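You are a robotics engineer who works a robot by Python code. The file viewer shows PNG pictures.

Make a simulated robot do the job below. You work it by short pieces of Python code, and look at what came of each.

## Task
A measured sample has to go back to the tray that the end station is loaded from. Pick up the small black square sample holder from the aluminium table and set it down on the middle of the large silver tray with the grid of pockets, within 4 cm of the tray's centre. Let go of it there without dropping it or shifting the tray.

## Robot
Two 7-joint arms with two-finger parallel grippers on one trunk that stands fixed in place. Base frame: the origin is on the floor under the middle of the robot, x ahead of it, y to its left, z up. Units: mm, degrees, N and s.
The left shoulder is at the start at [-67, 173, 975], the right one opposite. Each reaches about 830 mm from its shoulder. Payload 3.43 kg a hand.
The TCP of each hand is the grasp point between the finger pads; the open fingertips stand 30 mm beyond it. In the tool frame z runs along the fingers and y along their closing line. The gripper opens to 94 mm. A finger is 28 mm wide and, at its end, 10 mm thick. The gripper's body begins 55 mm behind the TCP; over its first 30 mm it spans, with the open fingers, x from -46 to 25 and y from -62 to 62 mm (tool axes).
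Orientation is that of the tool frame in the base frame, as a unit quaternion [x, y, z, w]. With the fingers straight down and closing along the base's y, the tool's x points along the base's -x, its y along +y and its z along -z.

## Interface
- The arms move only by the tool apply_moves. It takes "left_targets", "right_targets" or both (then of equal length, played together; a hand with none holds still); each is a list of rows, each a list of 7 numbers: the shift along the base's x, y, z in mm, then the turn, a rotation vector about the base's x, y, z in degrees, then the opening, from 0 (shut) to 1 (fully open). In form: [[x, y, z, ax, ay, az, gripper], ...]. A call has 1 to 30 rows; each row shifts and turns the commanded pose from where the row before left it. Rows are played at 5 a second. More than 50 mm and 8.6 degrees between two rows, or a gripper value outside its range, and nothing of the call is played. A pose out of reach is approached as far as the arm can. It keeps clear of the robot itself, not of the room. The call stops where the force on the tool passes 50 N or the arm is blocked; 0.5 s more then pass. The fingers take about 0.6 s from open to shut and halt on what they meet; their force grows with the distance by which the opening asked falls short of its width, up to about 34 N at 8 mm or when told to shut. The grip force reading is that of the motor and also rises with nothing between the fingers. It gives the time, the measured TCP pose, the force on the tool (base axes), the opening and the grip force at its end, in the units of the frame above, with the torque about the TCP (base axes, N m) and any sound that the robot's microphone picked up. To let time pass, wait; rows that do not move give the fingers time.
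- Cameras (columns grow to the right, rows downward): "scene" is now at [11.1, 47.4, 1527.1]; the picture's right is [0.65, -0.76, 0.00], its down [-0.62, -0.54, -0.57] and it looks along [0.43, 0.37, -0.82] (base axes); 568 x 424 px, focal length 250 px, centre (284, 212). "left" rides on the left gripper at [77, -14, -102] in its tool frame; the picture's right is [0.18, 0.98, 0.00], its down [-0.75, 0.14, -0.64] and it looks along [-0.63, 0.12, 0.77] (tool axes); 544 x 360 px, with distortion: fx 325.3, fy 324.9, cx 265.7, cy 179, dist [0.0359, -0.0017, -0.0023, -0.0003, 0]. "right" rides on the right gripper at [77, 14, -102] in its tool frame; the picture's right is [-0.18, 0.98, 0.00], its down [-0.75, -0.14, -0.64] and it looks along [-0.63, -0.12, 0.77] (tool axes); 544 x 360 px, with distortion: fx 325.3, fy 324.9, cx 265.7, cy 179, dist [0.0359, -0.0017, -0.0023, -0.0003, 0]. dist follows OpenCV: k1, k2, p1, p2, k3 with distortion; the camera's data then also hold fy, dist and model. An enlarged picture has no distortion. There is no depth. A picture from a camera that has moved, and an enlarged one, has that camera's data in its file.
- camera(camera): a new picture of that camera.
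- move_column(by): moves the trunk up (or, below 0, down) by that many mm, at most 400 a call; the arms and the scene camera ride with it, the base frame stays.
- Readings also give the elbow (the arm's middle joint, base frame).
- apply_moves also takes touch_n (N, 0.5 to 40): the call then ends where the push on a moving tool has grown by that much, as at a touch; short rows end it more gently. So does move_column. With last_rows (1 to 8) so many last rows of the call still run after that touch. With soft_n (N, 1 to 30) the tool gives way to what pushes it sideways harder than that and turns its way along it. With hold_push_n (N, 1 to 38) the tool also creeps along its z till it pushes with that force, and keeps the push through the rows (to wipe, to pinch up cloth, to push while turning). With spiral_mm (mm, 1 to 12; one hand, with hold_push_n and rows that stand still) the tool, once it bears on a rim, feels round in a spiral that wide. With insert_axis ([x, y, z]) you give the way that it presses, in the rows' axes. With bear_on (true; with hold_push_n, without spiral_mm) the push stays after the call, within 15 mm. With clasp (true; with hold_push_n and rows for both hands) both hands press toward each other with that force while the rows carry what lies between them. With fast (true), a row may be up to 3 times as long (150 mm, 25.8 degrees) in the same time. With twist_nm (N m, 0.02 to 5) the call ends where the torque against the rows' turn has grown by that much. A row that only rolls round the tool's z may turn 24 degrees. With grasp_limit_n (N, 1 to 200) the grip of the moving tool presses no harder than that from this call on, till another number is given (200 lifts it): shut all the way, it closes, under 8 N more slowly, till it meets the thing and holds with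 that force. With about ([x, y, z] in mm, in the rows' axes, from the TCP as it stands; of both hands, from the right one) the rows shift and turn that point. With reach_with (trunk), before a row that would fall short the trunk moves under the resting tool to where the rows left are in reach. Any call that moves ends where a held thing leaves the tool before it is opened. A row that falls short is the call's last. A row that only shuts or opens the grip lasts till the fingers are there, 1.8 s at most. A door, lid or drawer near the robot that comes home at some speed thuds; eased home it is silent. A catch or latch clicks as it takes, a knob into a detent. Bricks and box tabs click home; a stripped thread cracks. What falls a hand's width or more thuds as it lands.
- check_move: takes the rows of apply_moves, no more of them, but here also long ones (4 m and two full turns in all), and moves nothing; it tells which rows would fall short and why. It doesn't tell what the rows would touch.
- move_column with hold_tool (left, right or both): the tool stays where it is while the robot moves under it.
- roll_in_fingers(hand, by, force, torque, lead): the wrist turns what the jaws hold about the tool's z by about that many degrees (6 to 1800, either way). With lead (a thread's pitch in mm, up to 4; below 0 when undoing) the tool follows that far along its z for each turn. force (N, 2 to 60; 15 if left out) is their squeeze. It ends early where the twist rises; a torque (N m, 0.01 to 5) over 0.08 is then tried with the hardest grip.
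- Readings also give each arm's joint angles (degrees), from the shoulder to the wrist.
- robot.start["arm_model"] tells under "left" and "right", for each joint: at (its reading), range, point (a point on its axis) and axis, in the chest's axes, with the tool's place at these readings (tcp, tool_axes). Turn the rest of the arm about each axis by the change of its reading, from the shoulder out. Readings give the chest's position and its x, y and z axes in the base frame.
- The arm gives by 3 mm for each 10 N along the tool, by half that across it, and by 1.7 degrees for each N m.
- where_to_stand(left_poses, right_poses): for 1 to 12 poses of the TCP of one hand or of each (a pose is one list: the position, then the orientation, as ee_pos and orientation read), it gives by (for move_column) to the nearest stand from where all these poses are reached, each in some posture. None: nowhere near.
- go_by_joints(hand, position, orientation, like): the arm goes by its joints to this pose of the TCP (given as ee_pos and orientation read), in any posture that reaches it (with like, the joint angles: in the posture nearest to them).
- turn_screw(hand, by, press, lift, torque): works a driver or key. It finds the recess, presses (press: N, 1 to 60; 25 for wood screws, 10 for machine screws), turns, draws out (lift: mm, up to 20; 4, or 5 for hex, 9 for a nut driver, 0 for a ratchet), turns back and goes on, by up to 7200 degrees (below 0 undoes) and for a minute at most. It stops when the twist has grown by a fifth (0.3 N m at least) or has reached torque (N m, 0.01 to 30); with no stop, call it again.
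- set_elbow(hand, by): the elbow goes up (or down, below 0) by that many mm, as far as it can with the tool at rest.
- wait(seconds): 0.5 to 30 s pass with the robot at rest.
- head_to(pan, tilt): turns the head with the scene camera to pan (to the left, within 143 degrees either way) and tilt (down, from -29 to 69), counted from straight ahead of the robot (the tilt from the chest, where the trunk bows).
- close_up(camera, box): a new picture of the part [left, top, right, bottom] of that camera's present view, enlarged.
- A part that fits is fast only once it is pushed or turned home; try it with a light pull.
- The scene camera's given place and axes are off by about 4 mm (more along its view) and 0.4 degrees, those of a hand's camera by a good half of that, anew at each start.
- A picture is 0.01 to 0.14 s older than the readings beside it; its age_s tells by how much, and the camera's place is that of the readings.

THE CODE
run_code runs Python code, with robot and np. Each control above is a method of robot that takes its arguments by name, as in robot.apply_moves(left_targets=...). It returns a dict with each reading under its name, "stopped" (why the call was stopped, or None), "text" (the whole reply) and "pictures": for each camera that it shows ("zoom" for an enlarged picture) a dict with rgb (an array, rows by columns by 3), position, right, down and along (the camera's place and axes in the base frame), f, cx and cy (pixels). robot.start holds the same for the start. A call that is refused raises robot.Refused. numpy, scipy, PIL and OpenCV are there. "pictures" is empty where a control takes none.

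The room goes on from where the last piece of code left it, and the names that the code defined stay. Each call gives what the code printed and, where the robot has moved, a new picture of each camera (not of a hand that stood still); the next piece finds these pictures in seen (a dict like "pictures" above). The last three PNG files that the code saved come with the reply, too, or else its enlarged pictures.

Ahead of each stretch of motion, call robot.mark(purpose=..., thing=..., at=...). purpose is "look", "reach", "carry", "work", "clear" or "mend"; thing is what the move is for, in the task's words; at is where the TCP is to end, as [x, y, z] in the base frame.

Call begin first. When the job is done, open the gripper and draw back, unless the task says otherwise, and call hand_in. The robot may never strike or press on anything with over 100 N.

Request:
begin()

```text
The code runs in /workdir/runs/start0.
clock: 0.0
left_ee_pos: [269.8, 334.4, 1195.5]
left_orientation: [-0.001, 1.0, 0.0, 0.0]
left_wrist_force: [0.1, -0.1, -0.2]
left_moment: [0.0, -0.03, -0.01]
left_gripper_width: 94.0
left_grip_force: 0.0
left_joint angles: [12.2, -2.5, 13.6, 62.9, -20.6, 109.0, -8.8]
left_elbow: [3.7, 281.6, 1273.8]
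right_ee_pos: [197.0, -240.3, 1157.0]
right_orientation: [0.001, 1.0, 0.0, 0.0]
right_wrist_force: [-0.3, 0.3, -1.0]
right_moment: [-0.03, -0.01, -0.01]
right_gripper_width: 93.9
right_grip_force: 0.1
right_joint angles: [9.7, -20.0, 20.0, 94.4, -14.6, 98.0, 5.1]
right_elbow: [-89.9, -259.2, 1289.1]
trunk travel left (down, up): [-253.0, 82.0]
chest position: [-95.9, -0.7, 979.9]
chest axes: [[0.9869, 0.0, -0.1615], [0.0, 1.0, 0.0], [0.1615, 0.0, 0.9869]]
head pan, tilt: [40.9, 55.2]
at 0 s; pictures: scene, right, left
```

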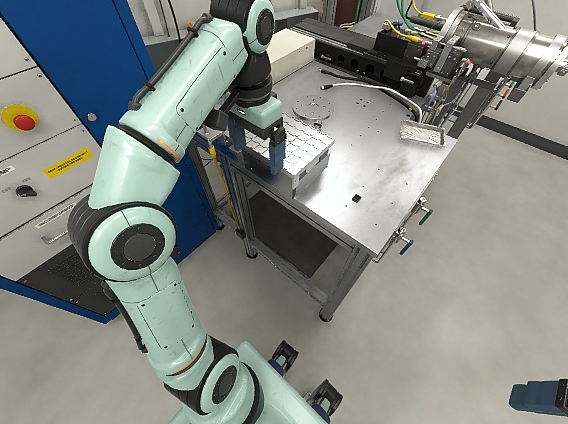

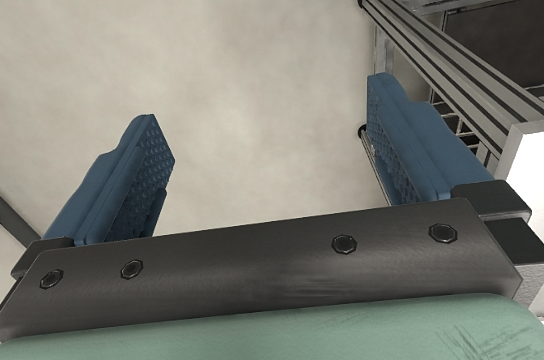

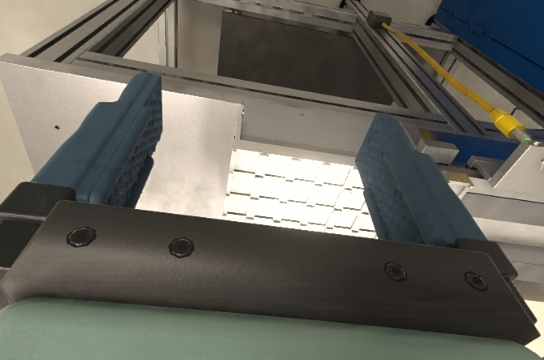

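```python
from PIL import Image
s=robot.start
print(s.keys())
for k,p in s['pictures'].items():
    print(k,{a:b for a,b in p.items() if a!='rgb'})
print(s['arm_model'])
z1=robot.close_up(camera='scene',box=[200,50,470,280])
z2=robot.close_up(camera='scene',box=[325,175,389,223])
z3=robot.close_up(camera='scene',box=[230,100,350,200])
for z in (z1,z2,z3):
    p=z['pictures']['zoom']; print(p['rgb'].shape,{a:b for a,b in p.items() if a!='rgb'})
```

```text
dict_keys(['stopped', 'text', 'clock', 'left_ee_pos', 'left_orientation', 'left_wrist_force', 'left_moment', 'left_gripper_width', 'left_grip_force', 'left_joint angles', 'left_elbow', 'right_ee_pos', 'right_orientation', 'right_wrist_force', 'right_moment', 'right_gripper_width', 'right_grip_force', 'right_joint angles', 'right_elbow', 'trunk travel left (down, up)', 'chest position', 'chest axes', 'head pan, tilt', 'pictures', 'arm_model'])
scene {'position': array([  11.1,   47.4, 1527.1]), 'right': array([ 0.6542, -0.7563,  0.    ]), 'down': array([-0.6212, -0.5373, -0.5705]), 'along': array([ 0.4315,  0.3732, -0.8213]), 'f': 250.2, 'cx': 284.0, 'cy': 212.0, 'age_s': 0.05}
right {'position': array([ 120.9, -225.6, 1257.9]), 'right': array([1.841e-01, 9.829e-01, 5.000e-04]), 'down': array([ 0.7536, -0.1414,  0.642 ]), 'along': array([ 0.6311, -0.1177, -0.7667]), 'f': 325.3, 'cx': 265.7, 'cy': 179.0, 'fy': 324.9, 'dist': array([ 0.0359, -0.0017, -0.0023, -0.0003,  0.    ]), 'model': 'radial', 'age_s': 0.048}
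left {'position': array([ 193.4,  319.7, 1296.8]), 'right': array([-1.853e-01,  9.827e-01, -8.000e-04]), 'down': array([0.7531, 0.1425, 0.6424]), 'along': array([ 0.6314,  0.1185, -0.7664]), 'f': 325.3, 'cx': 265.7, 'cy': 179.0, 'fy': 324.9, 'dist': array([ 0.0359, -0.0017, -0.0023, -0.0003,  0.    ]), 'model': 'radial', 'age_s': 0.044}
{'left': {'at': [12.15, -2.48, 13.57, 62.91, -20.6, 108.95, -8.76], 'range': [[-129.0, 129.0], [-84.0, 118.0], [-147.0, 147.0], [2.0, 147.0], [-164.0, 164.0], [-115.0, 115.0], [-172.0, 172.0]], 'point': [[30.0, 119.2, -148.5], [30.0, 173.4, 0.0], [25.9, 205.8, 91.1], [51.8, 280.8, 305.3], [117.2, 305.2, 379.2], [293.3, 334.4, 474.6], [304.6, 334.4, 405.5]], 'axis': [[0.0, 0.3429, 0.9394], [-0.2105, 0.9183, -0.3352], [0.0422, -0.334, -0.9416], [0.0246, 0.9425, -0.3333], [-0.87, -0.144, -0.4715], [-0.1502, 0.9883, -0.0247], [-0.1615, 0.0001, 0.9869]], 'slides': [False, False, False, False, False, False, False], 'tcp': [326.4, 334.4, 272.3], 'tool_axes': [[-0.9869, 0.0, -0.1615], [0.0, 1.0, -0.0001], [0.1615, -0.0001, -0.9869]]}, 'right': {'at': [9.66, -19.97, 19.98, 94.39, -14.58, 97.97, 5.07], 'range': [[-129.0, 129.0], [-84.0, 118.0], [-147.0, 147.0], [2.0, 147.0], [-164.0, 164.0], [-115.0, 115.0], [-172.0, 172.0]], 'point': [[30.0, -119.2, -148.5], [30.0, -173.4, 0.0], [-2.6, -199.4, 87.3], [-45.6, -257.6, 304.0], [35.6, -258.6, 365.1], [228.1, -240.9, 425.0], [239.4, -240.9, 355.9]], 'axis': [[0.0, 0.3429, -0.9394], [0.1678, 0.926, 0.338], [-0.3366, -0.2685, 0.9026], [-0.1589, 0.9609, 0.2266], [0.9512, 0.0875, 0.296], [-0.0872, 0.9961, -0.0143], [0.1614, -0.0001, -0.9869]], 'slides': [False, False, False, False, False, False, False], 'tcp': [261.2, -240.9, 222.7], 'tool_axes': [[-0.9869, -0.0001, -0.1614], [0.0, 1.0, -0.0001], [0.1614,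 -0.0001, -0.9869]]}}
(424, 568, 3) {'position': array([  11.1,   47.4, 1527.1]), 'right': array([ 0.6542, -0.7563,  0.    ]), 'down': array([-0.6212, -0.5373, -0.5705]), 'along': array([ 0.4315,  0.3732, -0.8213]), 'f': 461.2, 'cx': 190.0, 'cy': 298.6, 'age_s': 0.05}
(424, 568, 3) {'position': array([  11.1,   47.4, 1527.1]), 'right': array([ 0.6542, -0.7563,  0.    ]), 'down': array([-0.6212, -0.5373, -0.5705]), 'along': array([ 0.4315,  0.3732, -0.8213]), 'f': 2209.8, 'cx': -360.8, 'cy': 326.8, 'age_s': 0.05}
(424, 568, 3) {'position': array([  11.1,   47.4, 1527.1]), 'right': array([ 0.6542, -0.7563,  0.    ]), 'down': array([-0.6212, -0.5373, -0.5705]), 'along': array([ 0.4315,  0.3732, -0.8213]), 'f': 1060.7, 'cx': 258.6, 'cy': 474.9, 'age_s': 0.05}
at 0 s; pictures: 002_zoom.png, 003_zoom.png, 004_zoom.png
```

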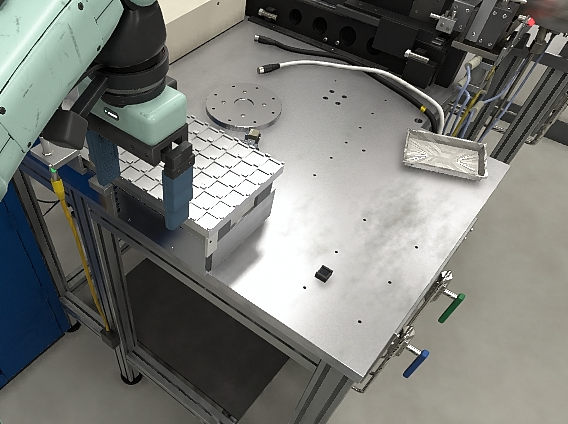

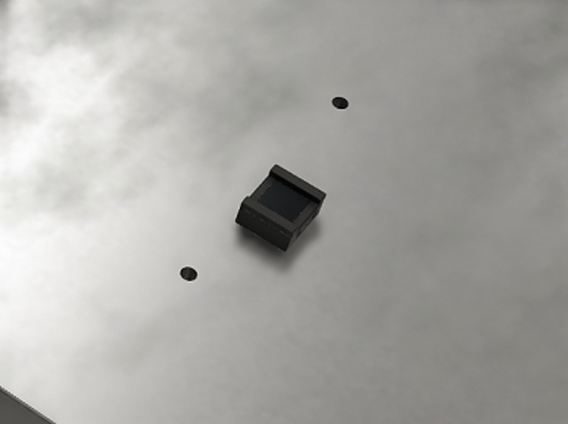

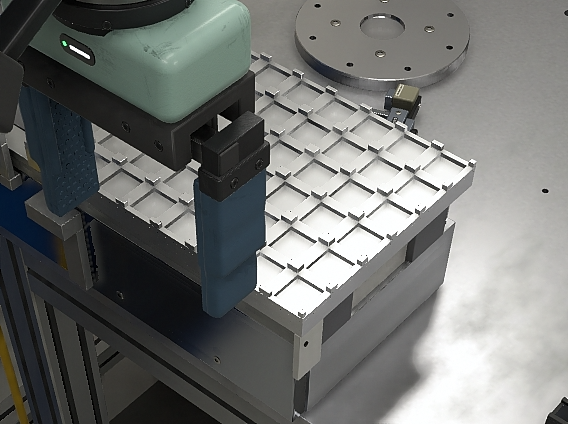

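```python
import cv2
def ray(p,u,v):
    if 'dist' in p and p['dist'] is not None:
        K=np.array([[p['f'],0,p['cx']],[0,p.get('fy',p['f']),p['cy']],[0,0,1]])
        x,y=cv2.undistortPoints(np.array([[[u,v]]],float),K,np.array(p['dist']))[0,0]
    else:
        x=(u-p['cx'])/p['f']; y=(v-p['cy'])/p['f']
    d=np.array(p['along'])+x*np.array(p['right'])+y*np.array(p['down'])
    return np.array(p['position'],float),d/np.linalg.norm(d)
def onz(p,u,v,z):
    o,d=ray(p,u,v); return o+d*(z-o[2])/d[2]
def tri(*rs):
    A=np.zeros((3,3));b=np.zeros(3)
    for o,d in rs:
        M=np.eye(3)-np.outer(d,d);A+=M;b+=M@o
    X=np.linalg.solve(A,b)
    return X,[np.linalg.norm(np.cross(X-o,d)) for o,d in rs]
def proj(p,X):
    q=np.array(X,float)-p['position']
    x=q@p['right']/(q@p['along']);y=q@p['down']/(q@p['along'])
    if 'dist' in p:
        k1,k2,p1,p2,k3=p['dist'];r2=x*x+y*y;c=1+k1*r2+k2*r2*r2
        x,y=x*c+2*p1*x*y+p2*(r2+2*x*x),y*c+p1*(r2+2*y*y)+2*p2*x*y
    return np.array([p['cx']+p['f']*x,p['cy']+p.get('fy',p['f'])*y])
def zoom(c,box):
    return robot.close_up(camera=c,box=box)['pictures']['zoom']
Z1,Z2,Z3=[z['pictures']['zoom'] for z in (z1,z2,z3)]
L1=zoom('left',[190,80,400,250])
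L2=zoom('left',[0,30,160,150])
R1=zoom('right',[424,90,544,220])
for p in (L1,L2,R1): print(p['rgb'].shape,{a:b for a,b in p.items() if a!='rgb'})
```

```text
(358, 544, 3) {'position': array([ 193.4,  319.7, 1296.8]), 'right': array([-1.853e-01,  9.827e-01, -8.000e-04]), 'down': array([0.7531, 0.1425, 0.6424]), 'along': array([ 0.6314,  0.1185, -0.7664]), 'f': 687.3, 'cx': 210.6, 'cy': 208.1, 'age_s': 0.044}
(358, 544, 3) {'position': array([ 193.4,  319.7, 1296.8]), 'right': array([-1.853e-01,  9.827e-01, -8.000e-04]), 'down': array([0.7531, 0.1425, 0.6424]), 'along': array([ 0.6314,  0.1185, -0.7664]), 'f': 978.6, 'cx': 819.3, 'cy': 442.3, 'age_s': 0.044}
(358, 544, 3) {'position': array([ 120.9, -225.6, 1257.9]), 'right': array([1.841e-01, 9.829e-01, 5.000e-04]), 'down': array([ 0.7536, -0.1414,  0.642 ]), 'along': array([ 0.6311, -0.1177, -0.7667]), 'f': 904.9, 'cx': -221.5, 'cy': 244.4, 'age_s': 0.048}
at 0 s; pictures: 005_zoom.png, 006_zoom.png, 007_zoom.png
```

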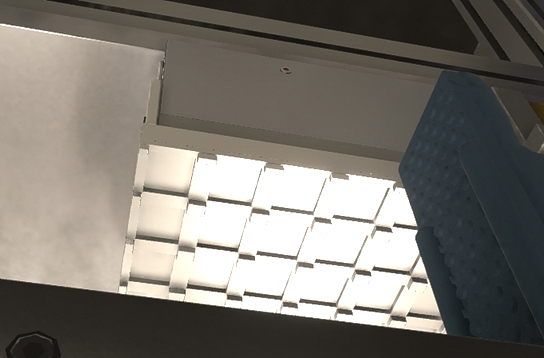

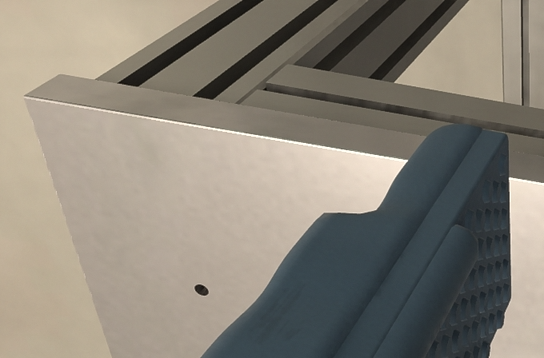

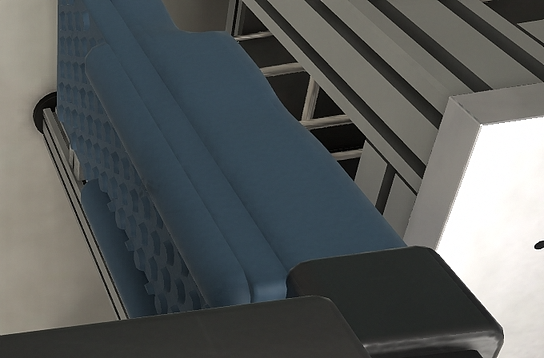

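```python
Z4=zoom('scene',[335,205,415,265])
Z5=zoom('scene',[270,150,334,198])
Z6=zoom('scene',[190,95,300,178])
```

```text
at 0 s; pictures: 008_zoom.png, 009_zoom.png, 010_zoom.png
```

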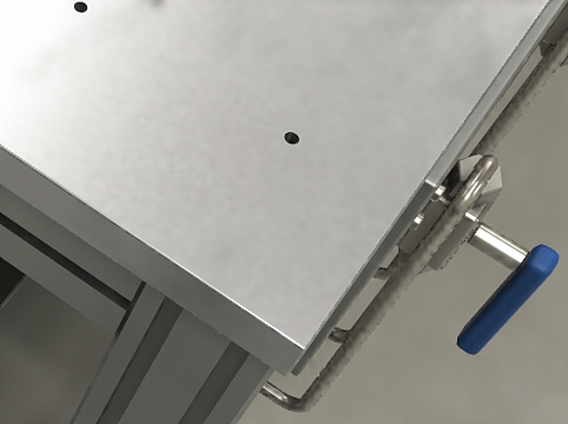

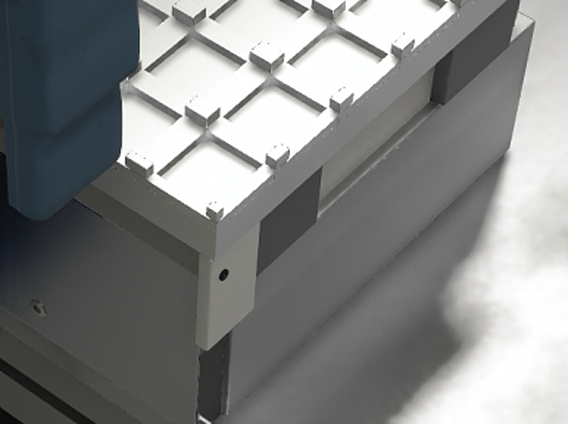

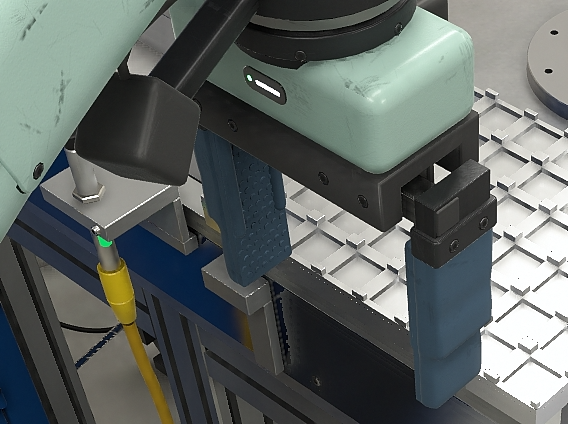

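```python
np.set_printoptions(precision=1,suppress=True)
print('corner',tri(ray(Z4,304,349),ray(L2,24,97),ray(R1,481,124)))
print('corner LR',tri(ray(L2,24,97),ray(R1,481,124)))
print('hole',tri(ray(Z4,291.5,138),ray(L2,201,290),ray(R1,541,244)))
print('hole',tri(ray(Z4,291.5,138),ray(L2,201,290)))
print('tray corner',tri(ray(Z5,216,222),ray(L1,139,144)))
print('screw',tri(ray(Z5,39,308),ray(L1,286,70)))
```

```text
corner (array([390.9,  42.8, 917.1]), [np.float64(3.596966326717259), np.float64(2.1147872928167875), np.float64(2.1635725094948457)])
corner LR (array([390.8,  40.3, 917. ]), [np.float64(0.1731629670752432), np.float64(0.17316296707515247)])
hole (array([470.1,  92.4, 917.8]), [np.float64(3.7368028152969863), np.float64(2.174158244967016), np.float64(2.1344198512164487)])
hole (array([463.6,  95.4, 926.8]), [np.float64(0.3361622329451856), np.float64(0.3361622329450206)])
tray corner (array([ 367.6,  320.5, 1049. ]), [np.float64(0.11892763400105676), np.float64(0.11892763400097187)])
screw (array([369.2, 395.6, 953.5]), [np.float64(0.42860246622254766), np.float64(0.42860246622259307)])
at 0 s; pictures: none, as the robot has not moved
```

```python
print('hole LR',tri(ray(L2,201,290),ray(R1,541,244)))
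print('scene corner on 917',onz(Z4,304,349,917),onz(Z4,291.5,138,917),onz(Z4,0,147,917))
print('L', onz(L2,24,97,917),onz(L2,201,290,917),onz(L2,543,183,917),onz(L1,160,50,917))
for z in (917,925,930,935):
    c=[onz(Z2,u,v,z) for u,v in [(275,164),(327,194),(293,233),(241,202)]]
    print(z,c,np.mean(c,0),[np.linalg.norm(c[i]-c[i-1]).round(1) for i in range(4)])
print('bottom',onz(Z2,286,251,917),onz(Z2,236,221,917),onz(Z2,320,213,917))
print('block foot',onz(Z5,228,415,917),onz(Z5,508,150,917))
for z in (1020,1030,1040,1050):
    print(z,onz(Z5,216,222,z),onz(Z3,477,164,z),onz(L1,139,144,z),onz(Z3,255,53,z),onz(Z6,200,215,z))
```

```text
hole LR (array([469.9,  89.9, 917.5]), [np.float64(0.020111558908968097), np.float64(0.020111558909153244)])
scene corner on 917 [391.   46.4 917. ] [471.4  96.2 917. ] [390.4 183.3 917. ]
L [391.   40.2 917. ] [470.3  89.6 917. ] [389.8 239.9 917. ] [389.4 325.3 917. ]
917 [array([532.1, 200.2, 917. ]), array([532.4, 179.3, 917. ]), array([509.7, 179.2, 917. ]), array([509.6, 200.2, 917. ])] [521.  189.7 917. ] [np.float64(22.5), np.float64(21.0), np.float64(22.7), np.float64(20.9)]
925 [array([525.3, 198.2, 925. ]), array([525.6, 177.5, 925. ]), array([503.2, 177.5, 925. ]), array([503.1, 198.2, 925. ])] [514.3 187.9 925. ] [np.float64(22.2), np.float64(20.7), np.float64(22.4), np.float64(20.7)]
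930 [array([521., 197., 930.]), array([521.3, 176.4, 930. ]), array([499.1, 176.4, 930. ]), array([499. , 196.9, 930. ])] [510.1 186.7 930. ] [np.float64(22.0), np.float64(20.5), np.float64(22.2), np.float64(20.5)]
935 [array([516.7, 195.7, 935. ]), array([517. , 175.4, 935. ]), array([495. , 175.3, 935. ]), array([494.9, 195.7, 935. ])] [505.9 185.5 935. ] [np.float64(21.9), np.float64(20.3), np.float64(22.0), np.float64(20.3)]
bottom [501.4 177.  917. ] [501.3 197.  917. ] [523.4 176.7 917. ]
block foot [398.1 334.4 917. ] [568.6 335.  917. ]
1020 [ 389.4  337.2 1020. ] [ 591.2  338.1 1020. ] [ 387.9  320.7 1020. ] [ 588.1  550.3 1020. ] [ 379.5  594.4 1020. ]
1030 [ 382.   331.4 1030. ] [ 579.8  332.4 1030. ] [ 380.8  320.6 1030. ] [ 576.8  540.4 1030. ] [ 372.2  583.6 1030. ]
1040 [ 374.5  325.7 1040. ] [ 568.4  326.6 1040. ] [ 373.8  320.6 1040. ] [ 565.4  530.5 1040. ] [ 365.   572.9 1040. ]
1050 [ 367.  320. 1050.] [ 556.9  320.9 1050. ] [ 366.8  320.5 1050. ] [ 554.   520.6 1050. ] [ 357.7  562.1 1050. ]
at 0 s; pictures: none, as the robot has not moved
```

```python
L3=zoom('left',[380,110,544,260])
Z7=zoom('scene',[185,80,265,140])
Z8=zoom('scene',[345,190,367,206])
```

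```text
at 0 s; pictures: 011_zoom.png, 012_zoom.png, 013_zoom.png
```

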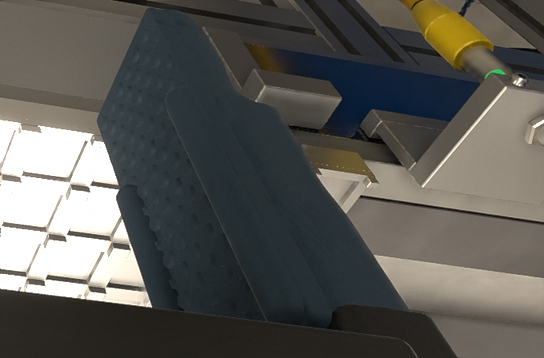

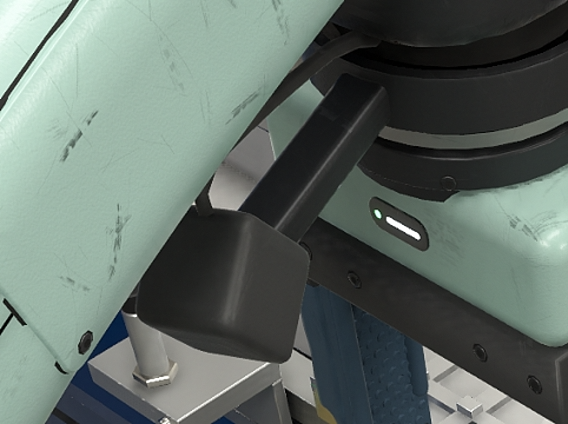

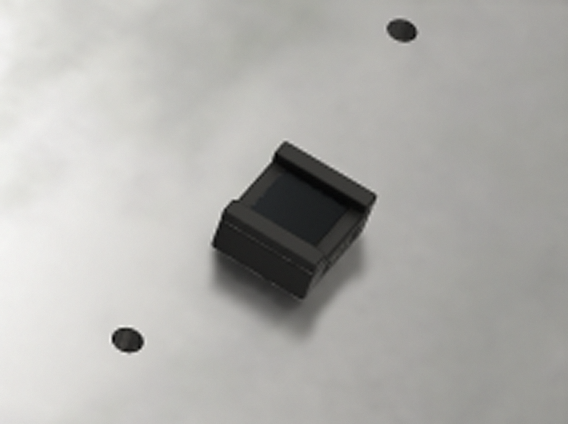

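```python
def projN(p,X):
    q=X-p['position']
    w=q@p['along'];x=q@p['right']/w;y=q@p['down']/w
    if 'dist' in p:
        k1,k2,p1,p2,k3=p['dist'];r2=x*x+y*y;c=1+k1*r2+k2*r2*r2
        x,y=x*c+2*p1*x*y+p2*(r2+2*x*x),y*c+p1*(r2+2*y*y)+2*p2*x*y
    return p['cx']+p['f']*x,p['cy']+p.get('fy',p['f'])*y
def ortho(p,z,x0,x1,y0,y1,s,name,step=20):
    # image: up=+x, left=+y
    xs=x1-np.arange(int((x1-x0)*s))/s; ys=y1-np.arange(int((y1-y0)*s))/s
    X=np.stack(list(np.meshgrid(xs,ys,indexing='ij'))+[np.full((len(xs),len(ys)),z)],-1)
    u,v=projN(p,X)
    im=cv2.remap(np.ascontiguousarray(p['rgb']),u.astype('f'),v.astype('f'),cv2.INTER_CUBIC)
    for x in np.arange(np.ceil(x0/step)*step,x1,step):
        r=int((x1-x)*s);cv2.line(im,(0,r),(10,r),(255,0,0),1);cv2.putText(im,str(int(x)),(12,r+4),0,0.4,(255,0,0),1)
    for y in np.arange(np.ceil(y0/step)*step,y1,step):
        c=int((y1-y)*s);cv2.line(im,(c,0),(c,10),(255,0,0),1);cv2.putText(im,str(int(y)),(c-12,22),0,0.4,(255,0,0),1)
    Image.fromarray(im).save(name);return im
Z9=zoom('scene',[215,95,345,192])
ortho(Z9,1039,350,600,300,620,3,'o1.png')
ortho(robot.start['pictures']['left'],1039,350,600,300,620,3,'o2.png')
print(onz(L3,372,180,1039))
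print(robot.check_move(left_targets=[[200,-153,-160,0,0,0,0.6],[42,0,-85,0,0,0,0.6],[0,0,160,0,0,0,0],[-40,260,0,0,0,0,0],[0,0,-40,0,0,0,0]])['text'])
```

```text
[ 374.8  571.4 1039. ]
left hand would fall short: row 3, 4, 5 (row 3: the arm is stretched; short by 104.0 mm and 0.0 degrees; no clear posture reaches the last pose from here; it does with the tool turned by [21.0, -21.0, 0.0] degrees about the base axes; with reach_with the robot looks for a place from which the rows are in reach)
at 0 s; pictures: scene, o1.png, o2.png
```

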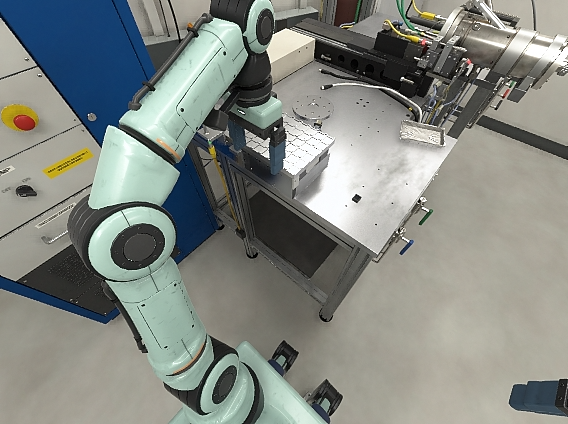

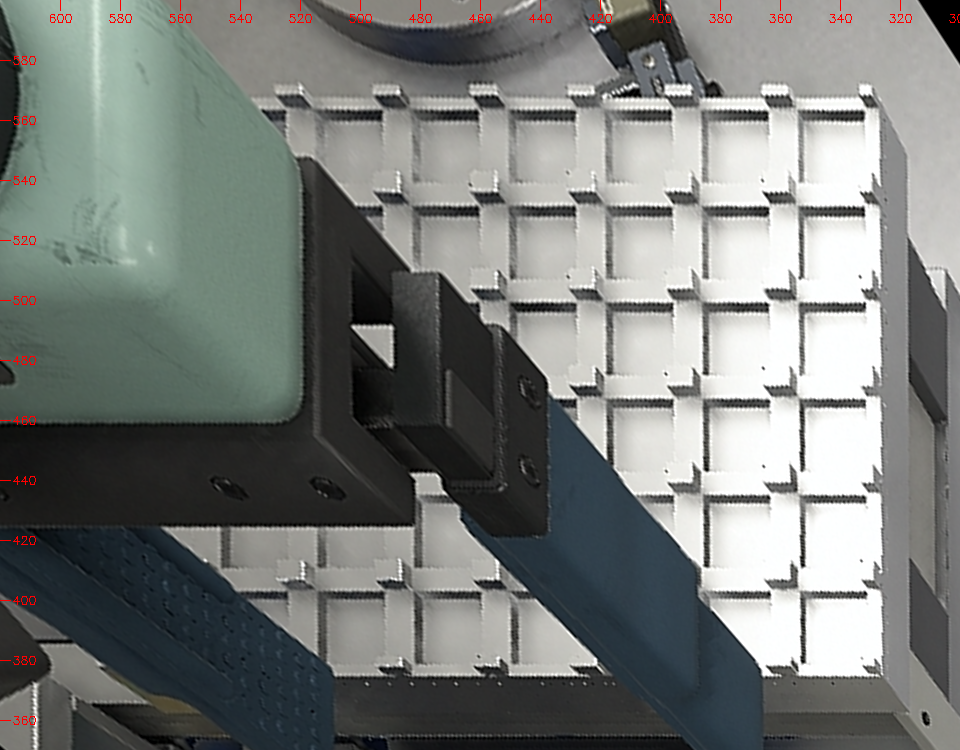

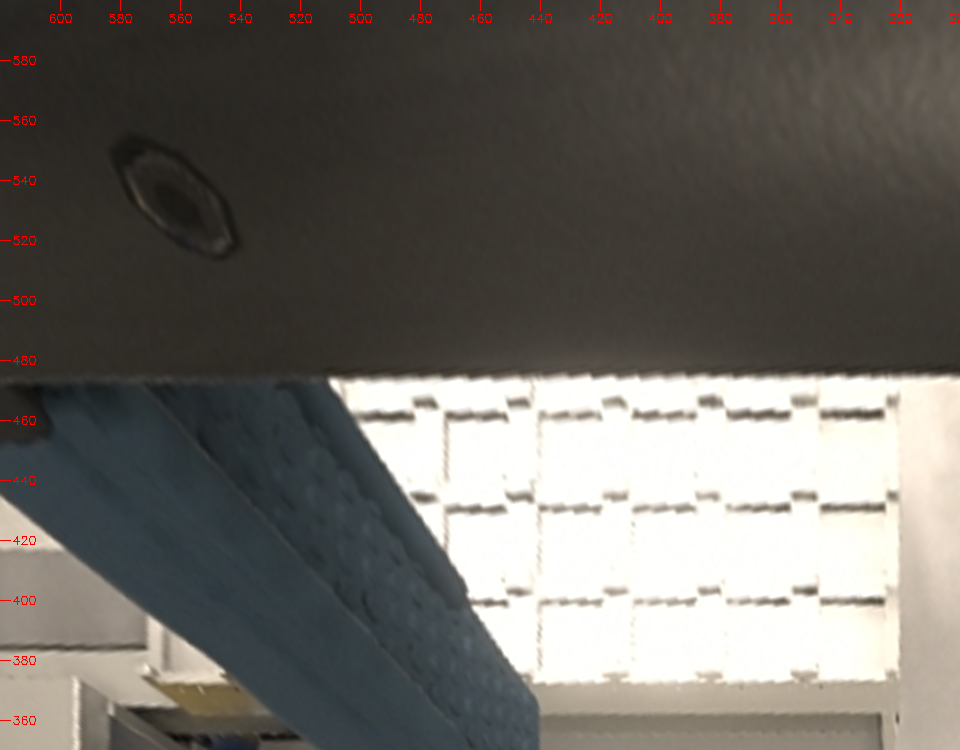

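```python
from scipy.spatial.transform import Rotation as Rot
R0=Rot.from_quat([0,1,0,0])
def Q(pitch,yaw=0): return (Rot.from_euler('z',yaw,degrees=True)*Rot.from_euler('y',-pitch,degrees=True)*R0)
for pitch in (0,10,15,20,25,30,35,40):
    R=Q(pitch);zt=R.apply([0,0,1]);q=list(R.as_quat())
    tips=[[512,181,922],[505,200,1075],[455,430,1075],[455,430,1040]]
    poses=[list(np.array(t)-30*zt)+q for t in tips]
    r=robot.where_to_stand(left_poses=[[float(a) for a in p] for p in poses])
    print(pitch,zt.round(2).tolist(),r['text'])
```

```text
0 [0.0, 0.0, -1.0] by: None
10 [0.17, 0.0, -0.98] by: None
15 [0.26, 0.0, -0.97] by: None
20 [0.34, 0.0, -0.94] by: None
25 [0.42, 0.0, -0.91] by: 0.0
30 [0.5, 0.0, -0.87] by: 0.0
35 [0.57, 0.0, -0.82] by: 0.0
40 [0.64, 0.0, -0.77] by: 0.0
at 0 s; pictures: scene
```

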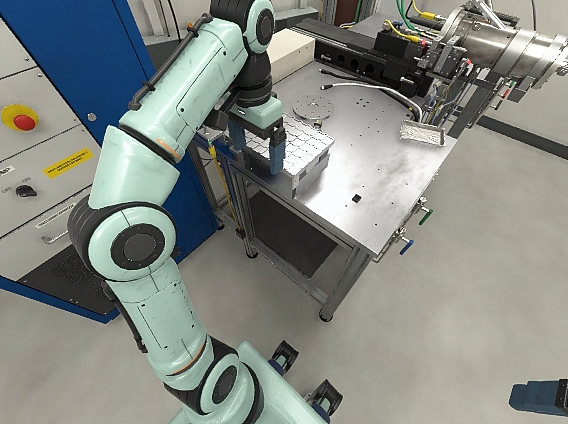

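```python
F1=zoom('left',[330,90,470,250]);F2=zoom('left',[70,60,200,215])
st=robot.start
def toolplane(p,st,y,name,s=8):
    R=Rot.from_quat(st['left_orientation']);P=np.array(st['left_ee_pos'])
    xs=np.arange(-30*s,30*s)/s;zs=np.arange(-30*s,50*s)/s
    ZZ,XX=np.meshgrid(zs,xs,indexing='ij')
    T=np.stack([XX,np.full_like(XX,y),ZZ],-1)
    X=T@R.as_matrix().T+P
    u,v=projN(p,X)
    im=cv2.remap(np.ascontiguousarray(p['rgb']),u.astype('f'),v.astype('f'),cv2.INTER_CUBIC)
    im=np.clip(im*1.6,0,255).astype('uint8')
    for x in range(-25,30,5):
        c=int((x+30)*s);cv2.line(im,(c,0),(c,im.shape[0]),(255,0,0),1) if x%10==0 else None;cv2.putText(im,str(x),(c-8,12),0,0.35,(255,255,0),1)
    for z in range(-25,50,5):
        r=int((z+30)*s);cv2.line(im,(0,r),(im.shape[1],r),(255,0,0),1) if z%10==0 else None;cv2.putText(im,str(z),(0,r+4),0,0.35,(255,255,0),1)
    return im
Image.fromarray(np.hstack([toolplane(F1,st,47,''),toolplane(F2,st,-47,'')])).save('f.png')
```

```text
at 0 s; pictures: f.png
```

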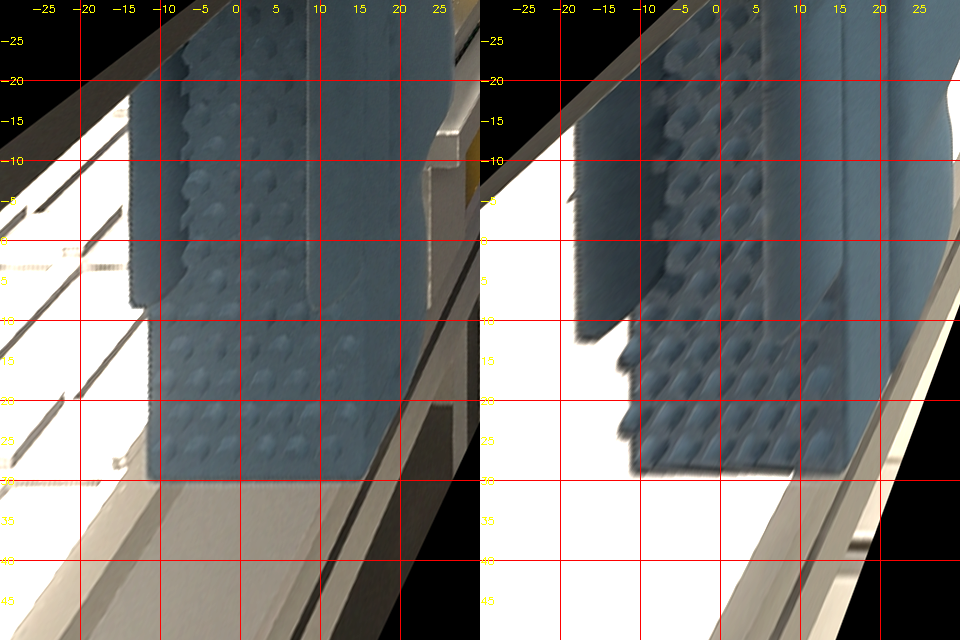

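```python
def smooth(t): return t*t*(3-2*t)
def bez(P,t):
    P=[np.array(p,float) for p in P]
    while len(P)>1: P=[(1-t)*a+t*b for a,b in zip(P[:-1],P[1:])]
    return P[0]
def rows_for(P,n,rot=(0,0,0),g0=1,g1=1,ease=0.7):
    rows=[];pp=np.array(P[0],float);ps=0
    for i in range(1,n+1):
        t=i/n;s=ease*smooth(t)+(1-ease)*t
        p=bez(P,s)
        rows.append([float(a) for a in list(p-pp)+list(np.array(rot)*(s-ps))+[g0+(g1-g0)*s]])
        pp=p;ps=s
    return rows
P0=np.array(st['left_ee_pos'])
pre=np.array([478,181,1003.])
rows=rows_for([P0,[340,230,1170],[430,181,1086],pre],12,rot=(0,-30,0),g0=1,g1=0.5)
print(np.array(rows))
extra=[[27,0,-49,0,0,0,.5],[-30,20,140,0,0,0,0],[-10,100,20,0,0,0,0],[-17,129,0,0,0,0,0],[0,0,-42,0,0,0,0]]
print(robot.check_move(left_targets=rows+extra)['text'])
for e in ([-20,250,120],[-10,260,120],[0,270,120]):
    print(robot.check_move(left_targets=rows+[e+[0,0,0,0]])['text'])
```

```text
[[  8.3 -11.9  -3.2   0.   -1.2   0.    1. ]
 [ 13.7 -18.3  -6.3   0.   -1.9   0.    0.9]
 [ 18.5 -22.  -10.1   0.   -2.5   0.    0.9]
 [ 22.1 -23.  -14.4   0.   -2.9   0.    0.9]
 [ 24.5 -21.8 -18.6   0.   -3.2   0.    0.8]
 [ 25.3 -18.9 -22.    0.   -3.4   0.    0.8]
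 [ 24.5 -15.  -24.2   0.   -3.4   0.    0.7]
 [ 22.2 -10.8 -24.7   0.   -3.2   0.    0.6]
 [ 18.7  -6.8 -23.4   0.   -2.9   0.    0.6]
 [ 14.5  -3.5 -20.3   0.   -2.5   0.    0.6]
 [ 10.1  -1.3 -15.7   0.   -1.9   0.    0.5]
 [  5.8  -0.2  -9.7   0.   -1.2   0.    0.5]]
every row is in reach
every row is in reach
every row is in reach
every row is in reach
at 0 s; pictures: scene
```

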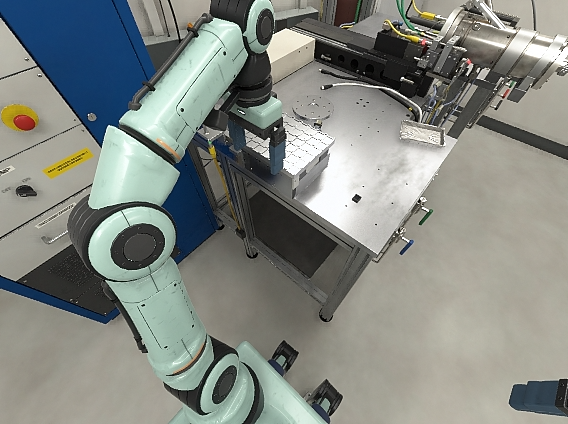

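```python
robot.mark(purpose='reach',thing='small black square sample holder',at=[505,181,954])
r=robot.apply_moves(left_targets=rows)
print(r['text'])
cmd=pre.copy()
p=r['pictures']['left'] if 'left' in r['pictures'] else robot.camera(camera='left')['pictures']['left']
u,v=proj(p,[512,181,923]);print(u,v)
H1=zoom('left',[int(u-68),int(v-45),int(u+68),int(v+45)])
T1=zoom('scene',[195,85,345,197])
```

```text
clock: 3.2
left_ee_pos: [477.7, 179.8, 1002.4]
left_orientation: [0.001, 0.965, 0.0, 0.261]
left_wrist_force: [-0.1, -0.7, 0.3]
left_moment: [0.01, 0.0, -0.02]
left_gripper_width: 45.9
left_grip_force: 0.1
left_joint angles: [2.1, 15.2, 17.9, 90.7, -42.6, 45.2, 29.3]
left_elbow: [93.0, 272.3, 1239.5]
right_ee_pos: [197.0, -240.3, 1157.0]
right_orientation: [0.001, 1.0, 0.0, 0.0]
right_wrist_force: [-0.2, 0.6, -0.1]
right_moment: [0.0, 0.05, -0.03]
right_gripper_width: 93.9
right_grip_force: 0.0
right_joint angles: [9.7, -20.0, 20.0, 94.4, -14.6, 98.0, 5.1]
right_elbow: [-89.9, -259.2, 1289.1]
left joints allow a turn about the tool's z of: [210.0, -150.0]
trunk travel left (down, up): [-253.0, 82.0]
chest position: [-95.9, -0.7, 979.9]
chest axes: [[0.9869, 0.0, -0.1615], [0.0, 1.0, 0.0], [0.1615, 0.0, 0.9869]]
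head pan, tilt: [40.9, 55.2]
270.5078610517802 58.32394613304915
at 3 s; pictures: scene, left, 035_zoom.png, 036_zoom.png
```

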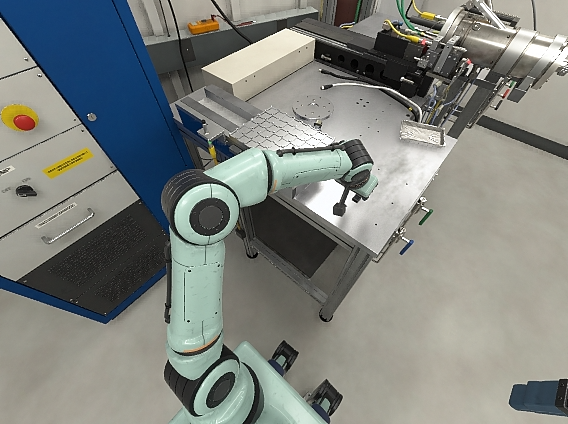

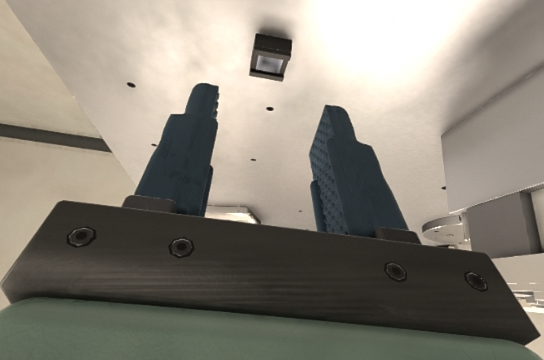

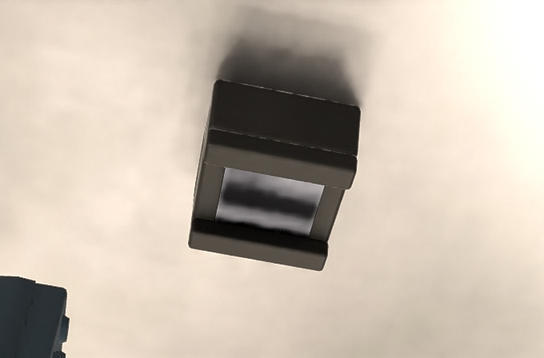

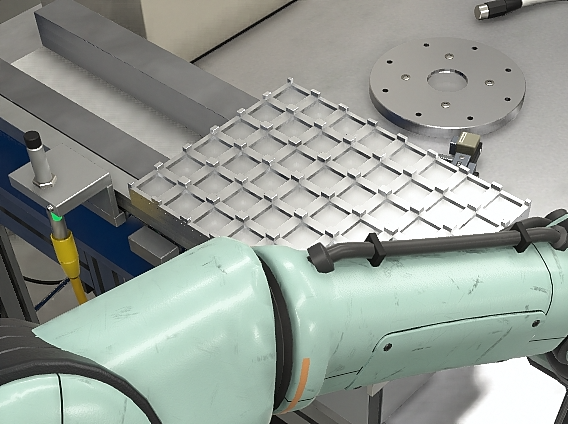

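```python
pl=seen['left']
H2=zoom('left',[110,60,300,185])
print('hole',onz(Z2,340,103,917),onz(pl,270,108.5,917),tri(ray(Z2,340,103),ray(pl,270,108.5)))
print('bottom near',onz(H1,215,79,917),onz(H1,361,106,917))
for z in (926,928,930,932):
    print(z,[onz(H1,u,v,z) for u,v in [(205,160),(354,186),(188,248),(325,272)]])
print(tri(ray(H1,188,248),ray(Z2,327,194)),tri(ray(H1,325,272),ray(Z2,275,164)))
print(tri(ray(H1,215,79),ray(Z2,286,251)),tri(ray(H1,361,106),ray(Z2,236,221)))
ortho(T1,1039,350,600,300,620,3,'o1.png')
Rt=Rot.from_quat(r['left_orientation']);Pt=np.array(r['left_ee_pos'])
im=H2['rgb'].copy()
F3=zoom('left',[160,60,380,205]);im=F3['rgb'].copy()
for y in (-23,23):
    for x in (-14,14):
        u,v=proj(F3,Pt+Rt.apply([x,y,30]));cv2.circle(im,(int(u),int(v)),2,(255,0,0),-1)
Image.fromarray(im).save('f.png')
```

```text
hole [571.9 197.4 917. ] [572.4 190.8 917. ] (array([565.9, 192.9, 922.3]), [np.float64(3.1274062386178305), np.float64(3.1274062386177715)])
bottom near [501.8 170.5 917. ] [501.5 190.8 917. ]
926 [array([507.3, 170.7, 926. ]), array([506.9, 191.7, 926. ]), array([526.8, 170.6, 926. ]), array([526.7, 191.8, 926. ])]
928 [array([505. , 170.6, 928. ]), array([504.6, 191.3, 928. ]), array([524.2, 170.5, 928. ]), array([524. , 191.4, 928. ])]
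930 [array([502.7, 170.6, 930. ]), array([502.3, 190.9, 930. ]), array([521.6, 170.4, 930. ]), array([521.4, 191. , 930. ])]
932 [array([500.4, 170.5, 932. ]), array([500. , 190.5, 932. ]), array([518.9, 170.3, 932. ]), array([518.8, 190.6, 932. ])]
(array([511.6, 172.2, 939.3]), [np.float64(2.4586066362343524), np.float64(2.458606636234473)]) (array([514.9, 192.6, 936.1]), [np.float64(2.8103247666060813), np.float64(2.8103247666060023)])
(array([483.9, 171.2, 936.3]), [np.float64(2.0828793762708484), np.float64(2.0828793762707862)]) (array([488.1, 190.7, 931.6]), [np.float64(2.72618579056326), np.float64(2.726185790563262)])
at 3 s; pictures: o1.png, f.png
```

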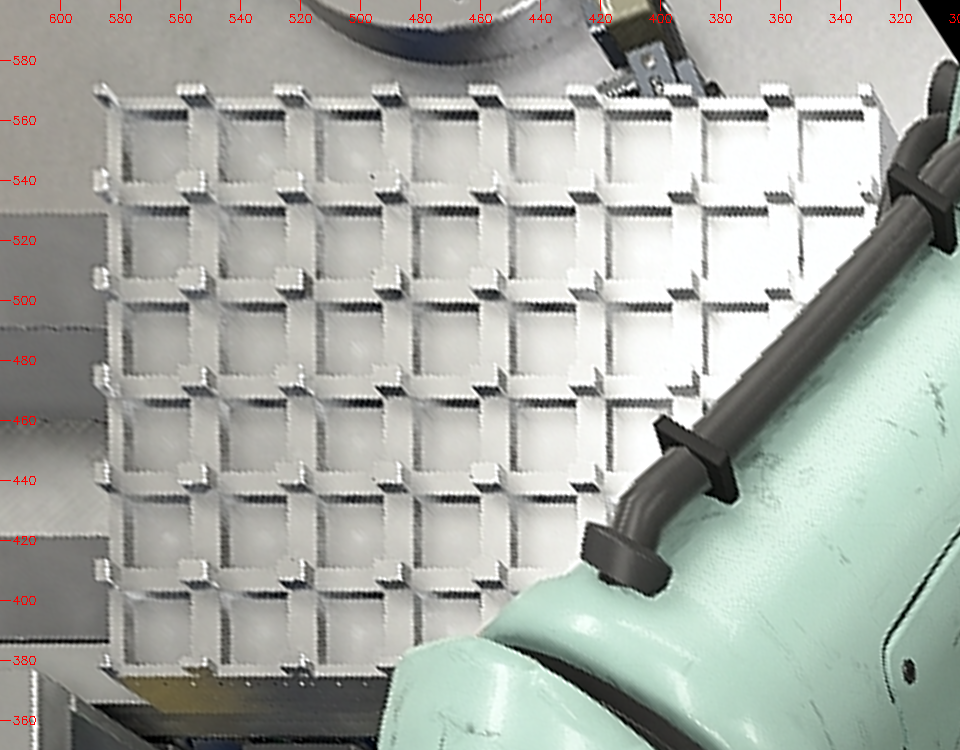

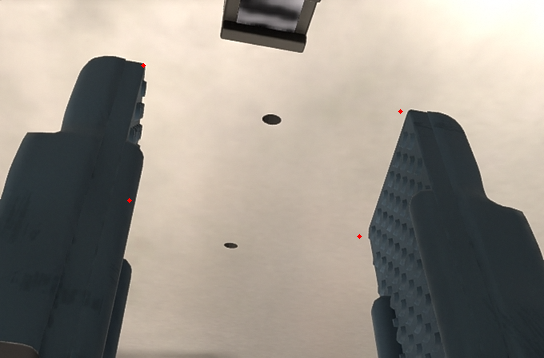

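```python
robot.mark(purpose='reach',thing='small black square sample holder',at=[505.6,180,954.2])
d=np.array([27.9,0.2,-48.2])
rows=rows_for([[0,0,0],d],5,g0=0.5,g1=0.36)
r=robot.apply_moves(left_targets=rows)
cmd=cmd+d
print(r['text'][:260])
p=robot.camera(camera='left')['pictures']['left']
u,v=proj(p,[512,181,923]);print(u,v)
H3=zoom('left',[int(u-90),int(v-60),int(u+90),int(v+60)])
```

```text
clock: 5.2
left_ee_pos: [505.2, 180.4, 954.6]
left_orientation: [-0.001, 0.966, 0.001, 0.259]
left_wrist_force: [-0.2, 0.4, -0.1]
left_moment: [0.01, 0.01, -0.01]
left_gripper_width: 33.0
left_grip_force: 0.0
left_joint angles: [2.2, 22.2, 15.6, 88.1, -45.7, 4
268.2718240074022 107.11782304620955
at 5 s; pictures: scene, left, 042_zoom.png
```

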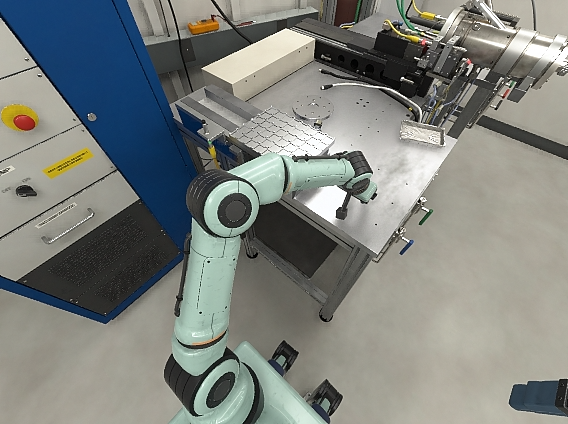

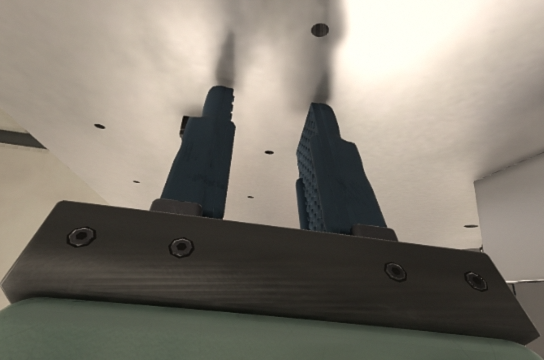

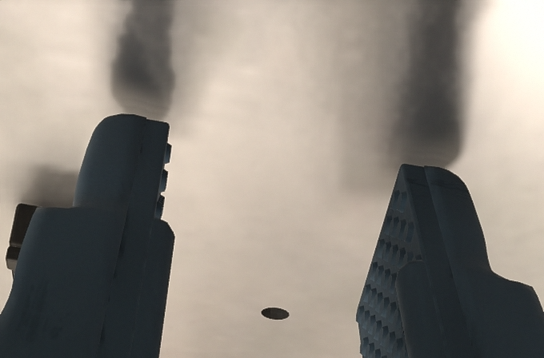

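```python
print(r['text'])
H4=zoom('left',[150,90,240,150])
S1=zoom('scene',[330,150,420,230])
print(onz(H3,17,204,917),onz(H3,37,206,917),onz(H3,7,262,930.5))
print('hole',onz(H3,275,313,917),tri(ray(H3,275,313),ray(pl,270,108.5)))
print('hole near',onz(seen['left'],320,30,917),onz(Z2,188.5,273.5,917))
```

```text
clock: 5.2
left_ee_pos: [505.2, 180.4, 954.6]
left_orientation: [-0.001, 0.966, 0.001, 0.259]
left_wrist_force: [-0.2, 0.4, -0.1]
left_moment: [0.01, 0.01, -0.01]
left_gripper_width: 33.0
left_grip_force: 0.0
left_joint angles: [2.2, 22.2, 15.6, 88.1, -45.7, 40.7, 30.8]
left_elbow: [128.9, 267.1, 1214.9]
right_ee_pos: [197.0, -240.3, 1157.0]
right_orientation: [0.001, 1.0, 0.0, 0.0]
right_wrist_force: [0.0, -0.8, 0.7]
right_moment: [0.0, 0.0, 0.02]
right_gripper_width: 93.9
right_grip_force: 0.0
right_joint angles: [9.7, -20.0, 20.0, 94.4, -14.6, 98.0, 5.1]
right_elbow: [-89.9, -259.2, 1289.1]
left joints allow a turn about the tool's z of: [210.0, -210.0]
trunk travel left (down, up): [-253.0, 82.0]
chest position: [-95.9, -0.7, 979.9]
chest axes: [[0.9869, 0.0, -0.1615], [0.0, 1.0, 0.0], [0.1615, 0.0, 0.9869]]
head pan, tilt: [40.9, 55.2]
[542.6 140.  917. ] [542.2 143.5 917. ] [538.4 141.  930.5]
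hole [570.6 190.9 917. ] (array([577.3, 191.5, 913.9]), [np.float64(0.18751113639249575), np.float64(0.1875111363923998)])
hole near [470.5 191.2 917. ] [471.3 197.1 917. ]
at 5 s; pictures: 044_zoom.png, 045_zoom.png
```

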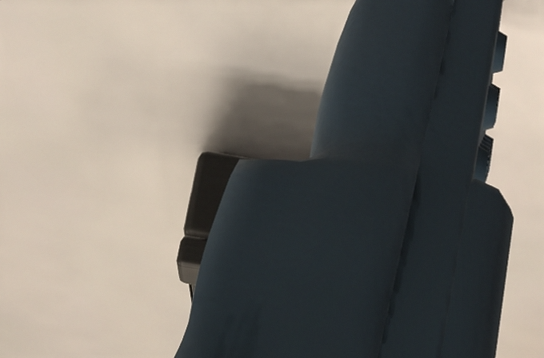

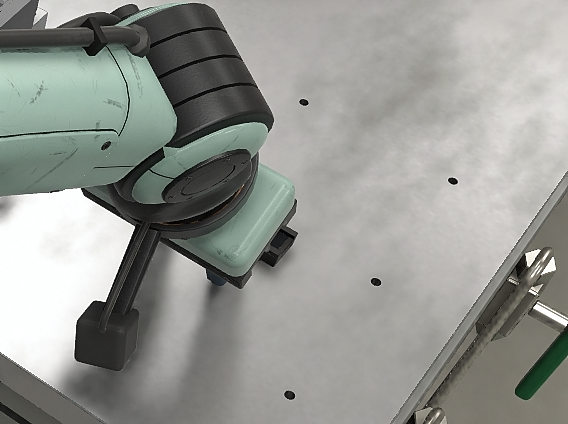

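```python
u,v=proj(seen['scene'],[552,156,925]);print(u,v)
S2=zoom('scene',[int(u-16),int(v-12),int(u+16),int(v+12)])
ortho(S2,930.5,520,585,125,190,8,'o1.png',step=10)
Image.fromarray(S2['rgb']).save('s2.png')
```

```text
372.47229349717855 195.44015537341858
at 5 s; pictures: o1.png, s2.png
```

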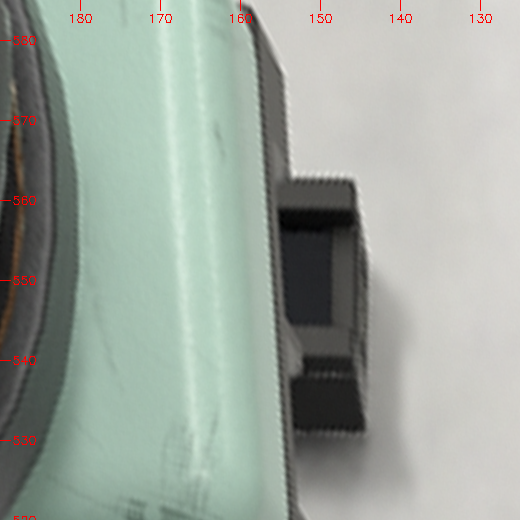

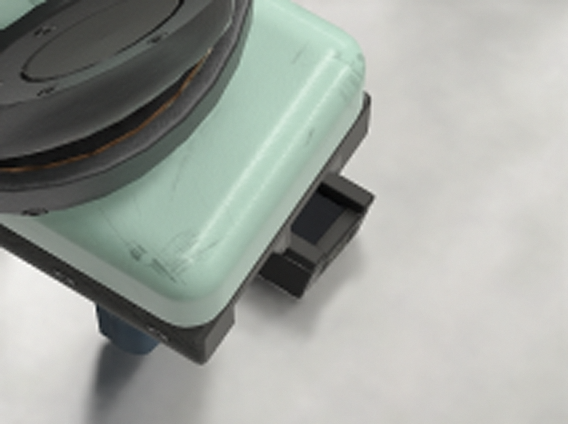

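```python
P0=np.array(r['left_ee_pos'])
G=np.array([547.3,149.7,954.6])
ctrl=[P0,[508,152,972],[532,147,978],G]
rows=rows_for(ctrl,8,g0=0.48,g1=0.48)
pp=P0.copy()
for row in rows:
    pp=pp+row[:3];print(pp,'corner',pp+[2.9,0,-33])
print(robot.check_move(left_targets=rows+[[-15,0,40,0,0,0,0],[-35,50,110,0,0,0,0],[-49,230,10,0,0,0,0]])['text'])
```

```text
[506. 175. 958.] corner [508.9 175.  925. ]
[508.7 167.  962.9] corner [511.6 167.  929.9]
[514.  159.2 967.5] corner [516.9 159.2 934.5]
[521.6 153.4 969.9] corner [524.5 153.4 936.9]
[530.2 150.2 968.9] corner [533.1 150.2 935.9]
[538.1 149.1 964.7] corner [541.  149.1 931.7]
[544.1 149.3 958.9] corner [547.  149.3 925.9]
[547.3 149.7 954.6] corner [550.2 149.7 921.6]
every row is in reach
at 5 s; pictures: scene
```

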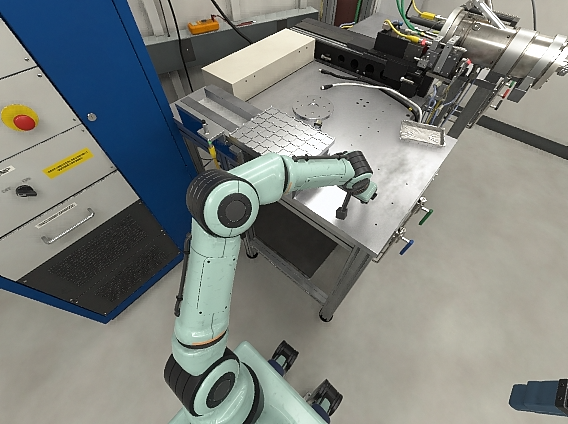

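```python
robot.mark(purpose='reach',thing='small black square sample holder',at=[float(a) for a in G])
r=robot.apply_moves(left_targets=rows)
print(r['text'][:260],r['stopped'])
p=robot.camera(camera='left')['pictures']['left']
u,v=proj(p,[553.5,150,923]);print(u,v)
H5=zoom('left',[int(u-90),int(v-60),int(u+90),int(v+60)])
```

```text
clock: 7.3
left_ee_pos: [547.5, 150.3, 954.6]
left_orientation: [-0.001, 0.966, 0.001, 0.259]
left_wrist_force: [0.3, 0.3, 0.2]
left_moment: [0.03, 0.01, -0.02]
left_gripper_width: 44.9
left_grip_force: 0.0
left_joint angles: [-2.4, 31.3, 15.5, 74.5, -46.4, 46 None
272.04773633749767 103.73936999948734
at 7 s; pictures: scene, left, 051_zoom.png
```

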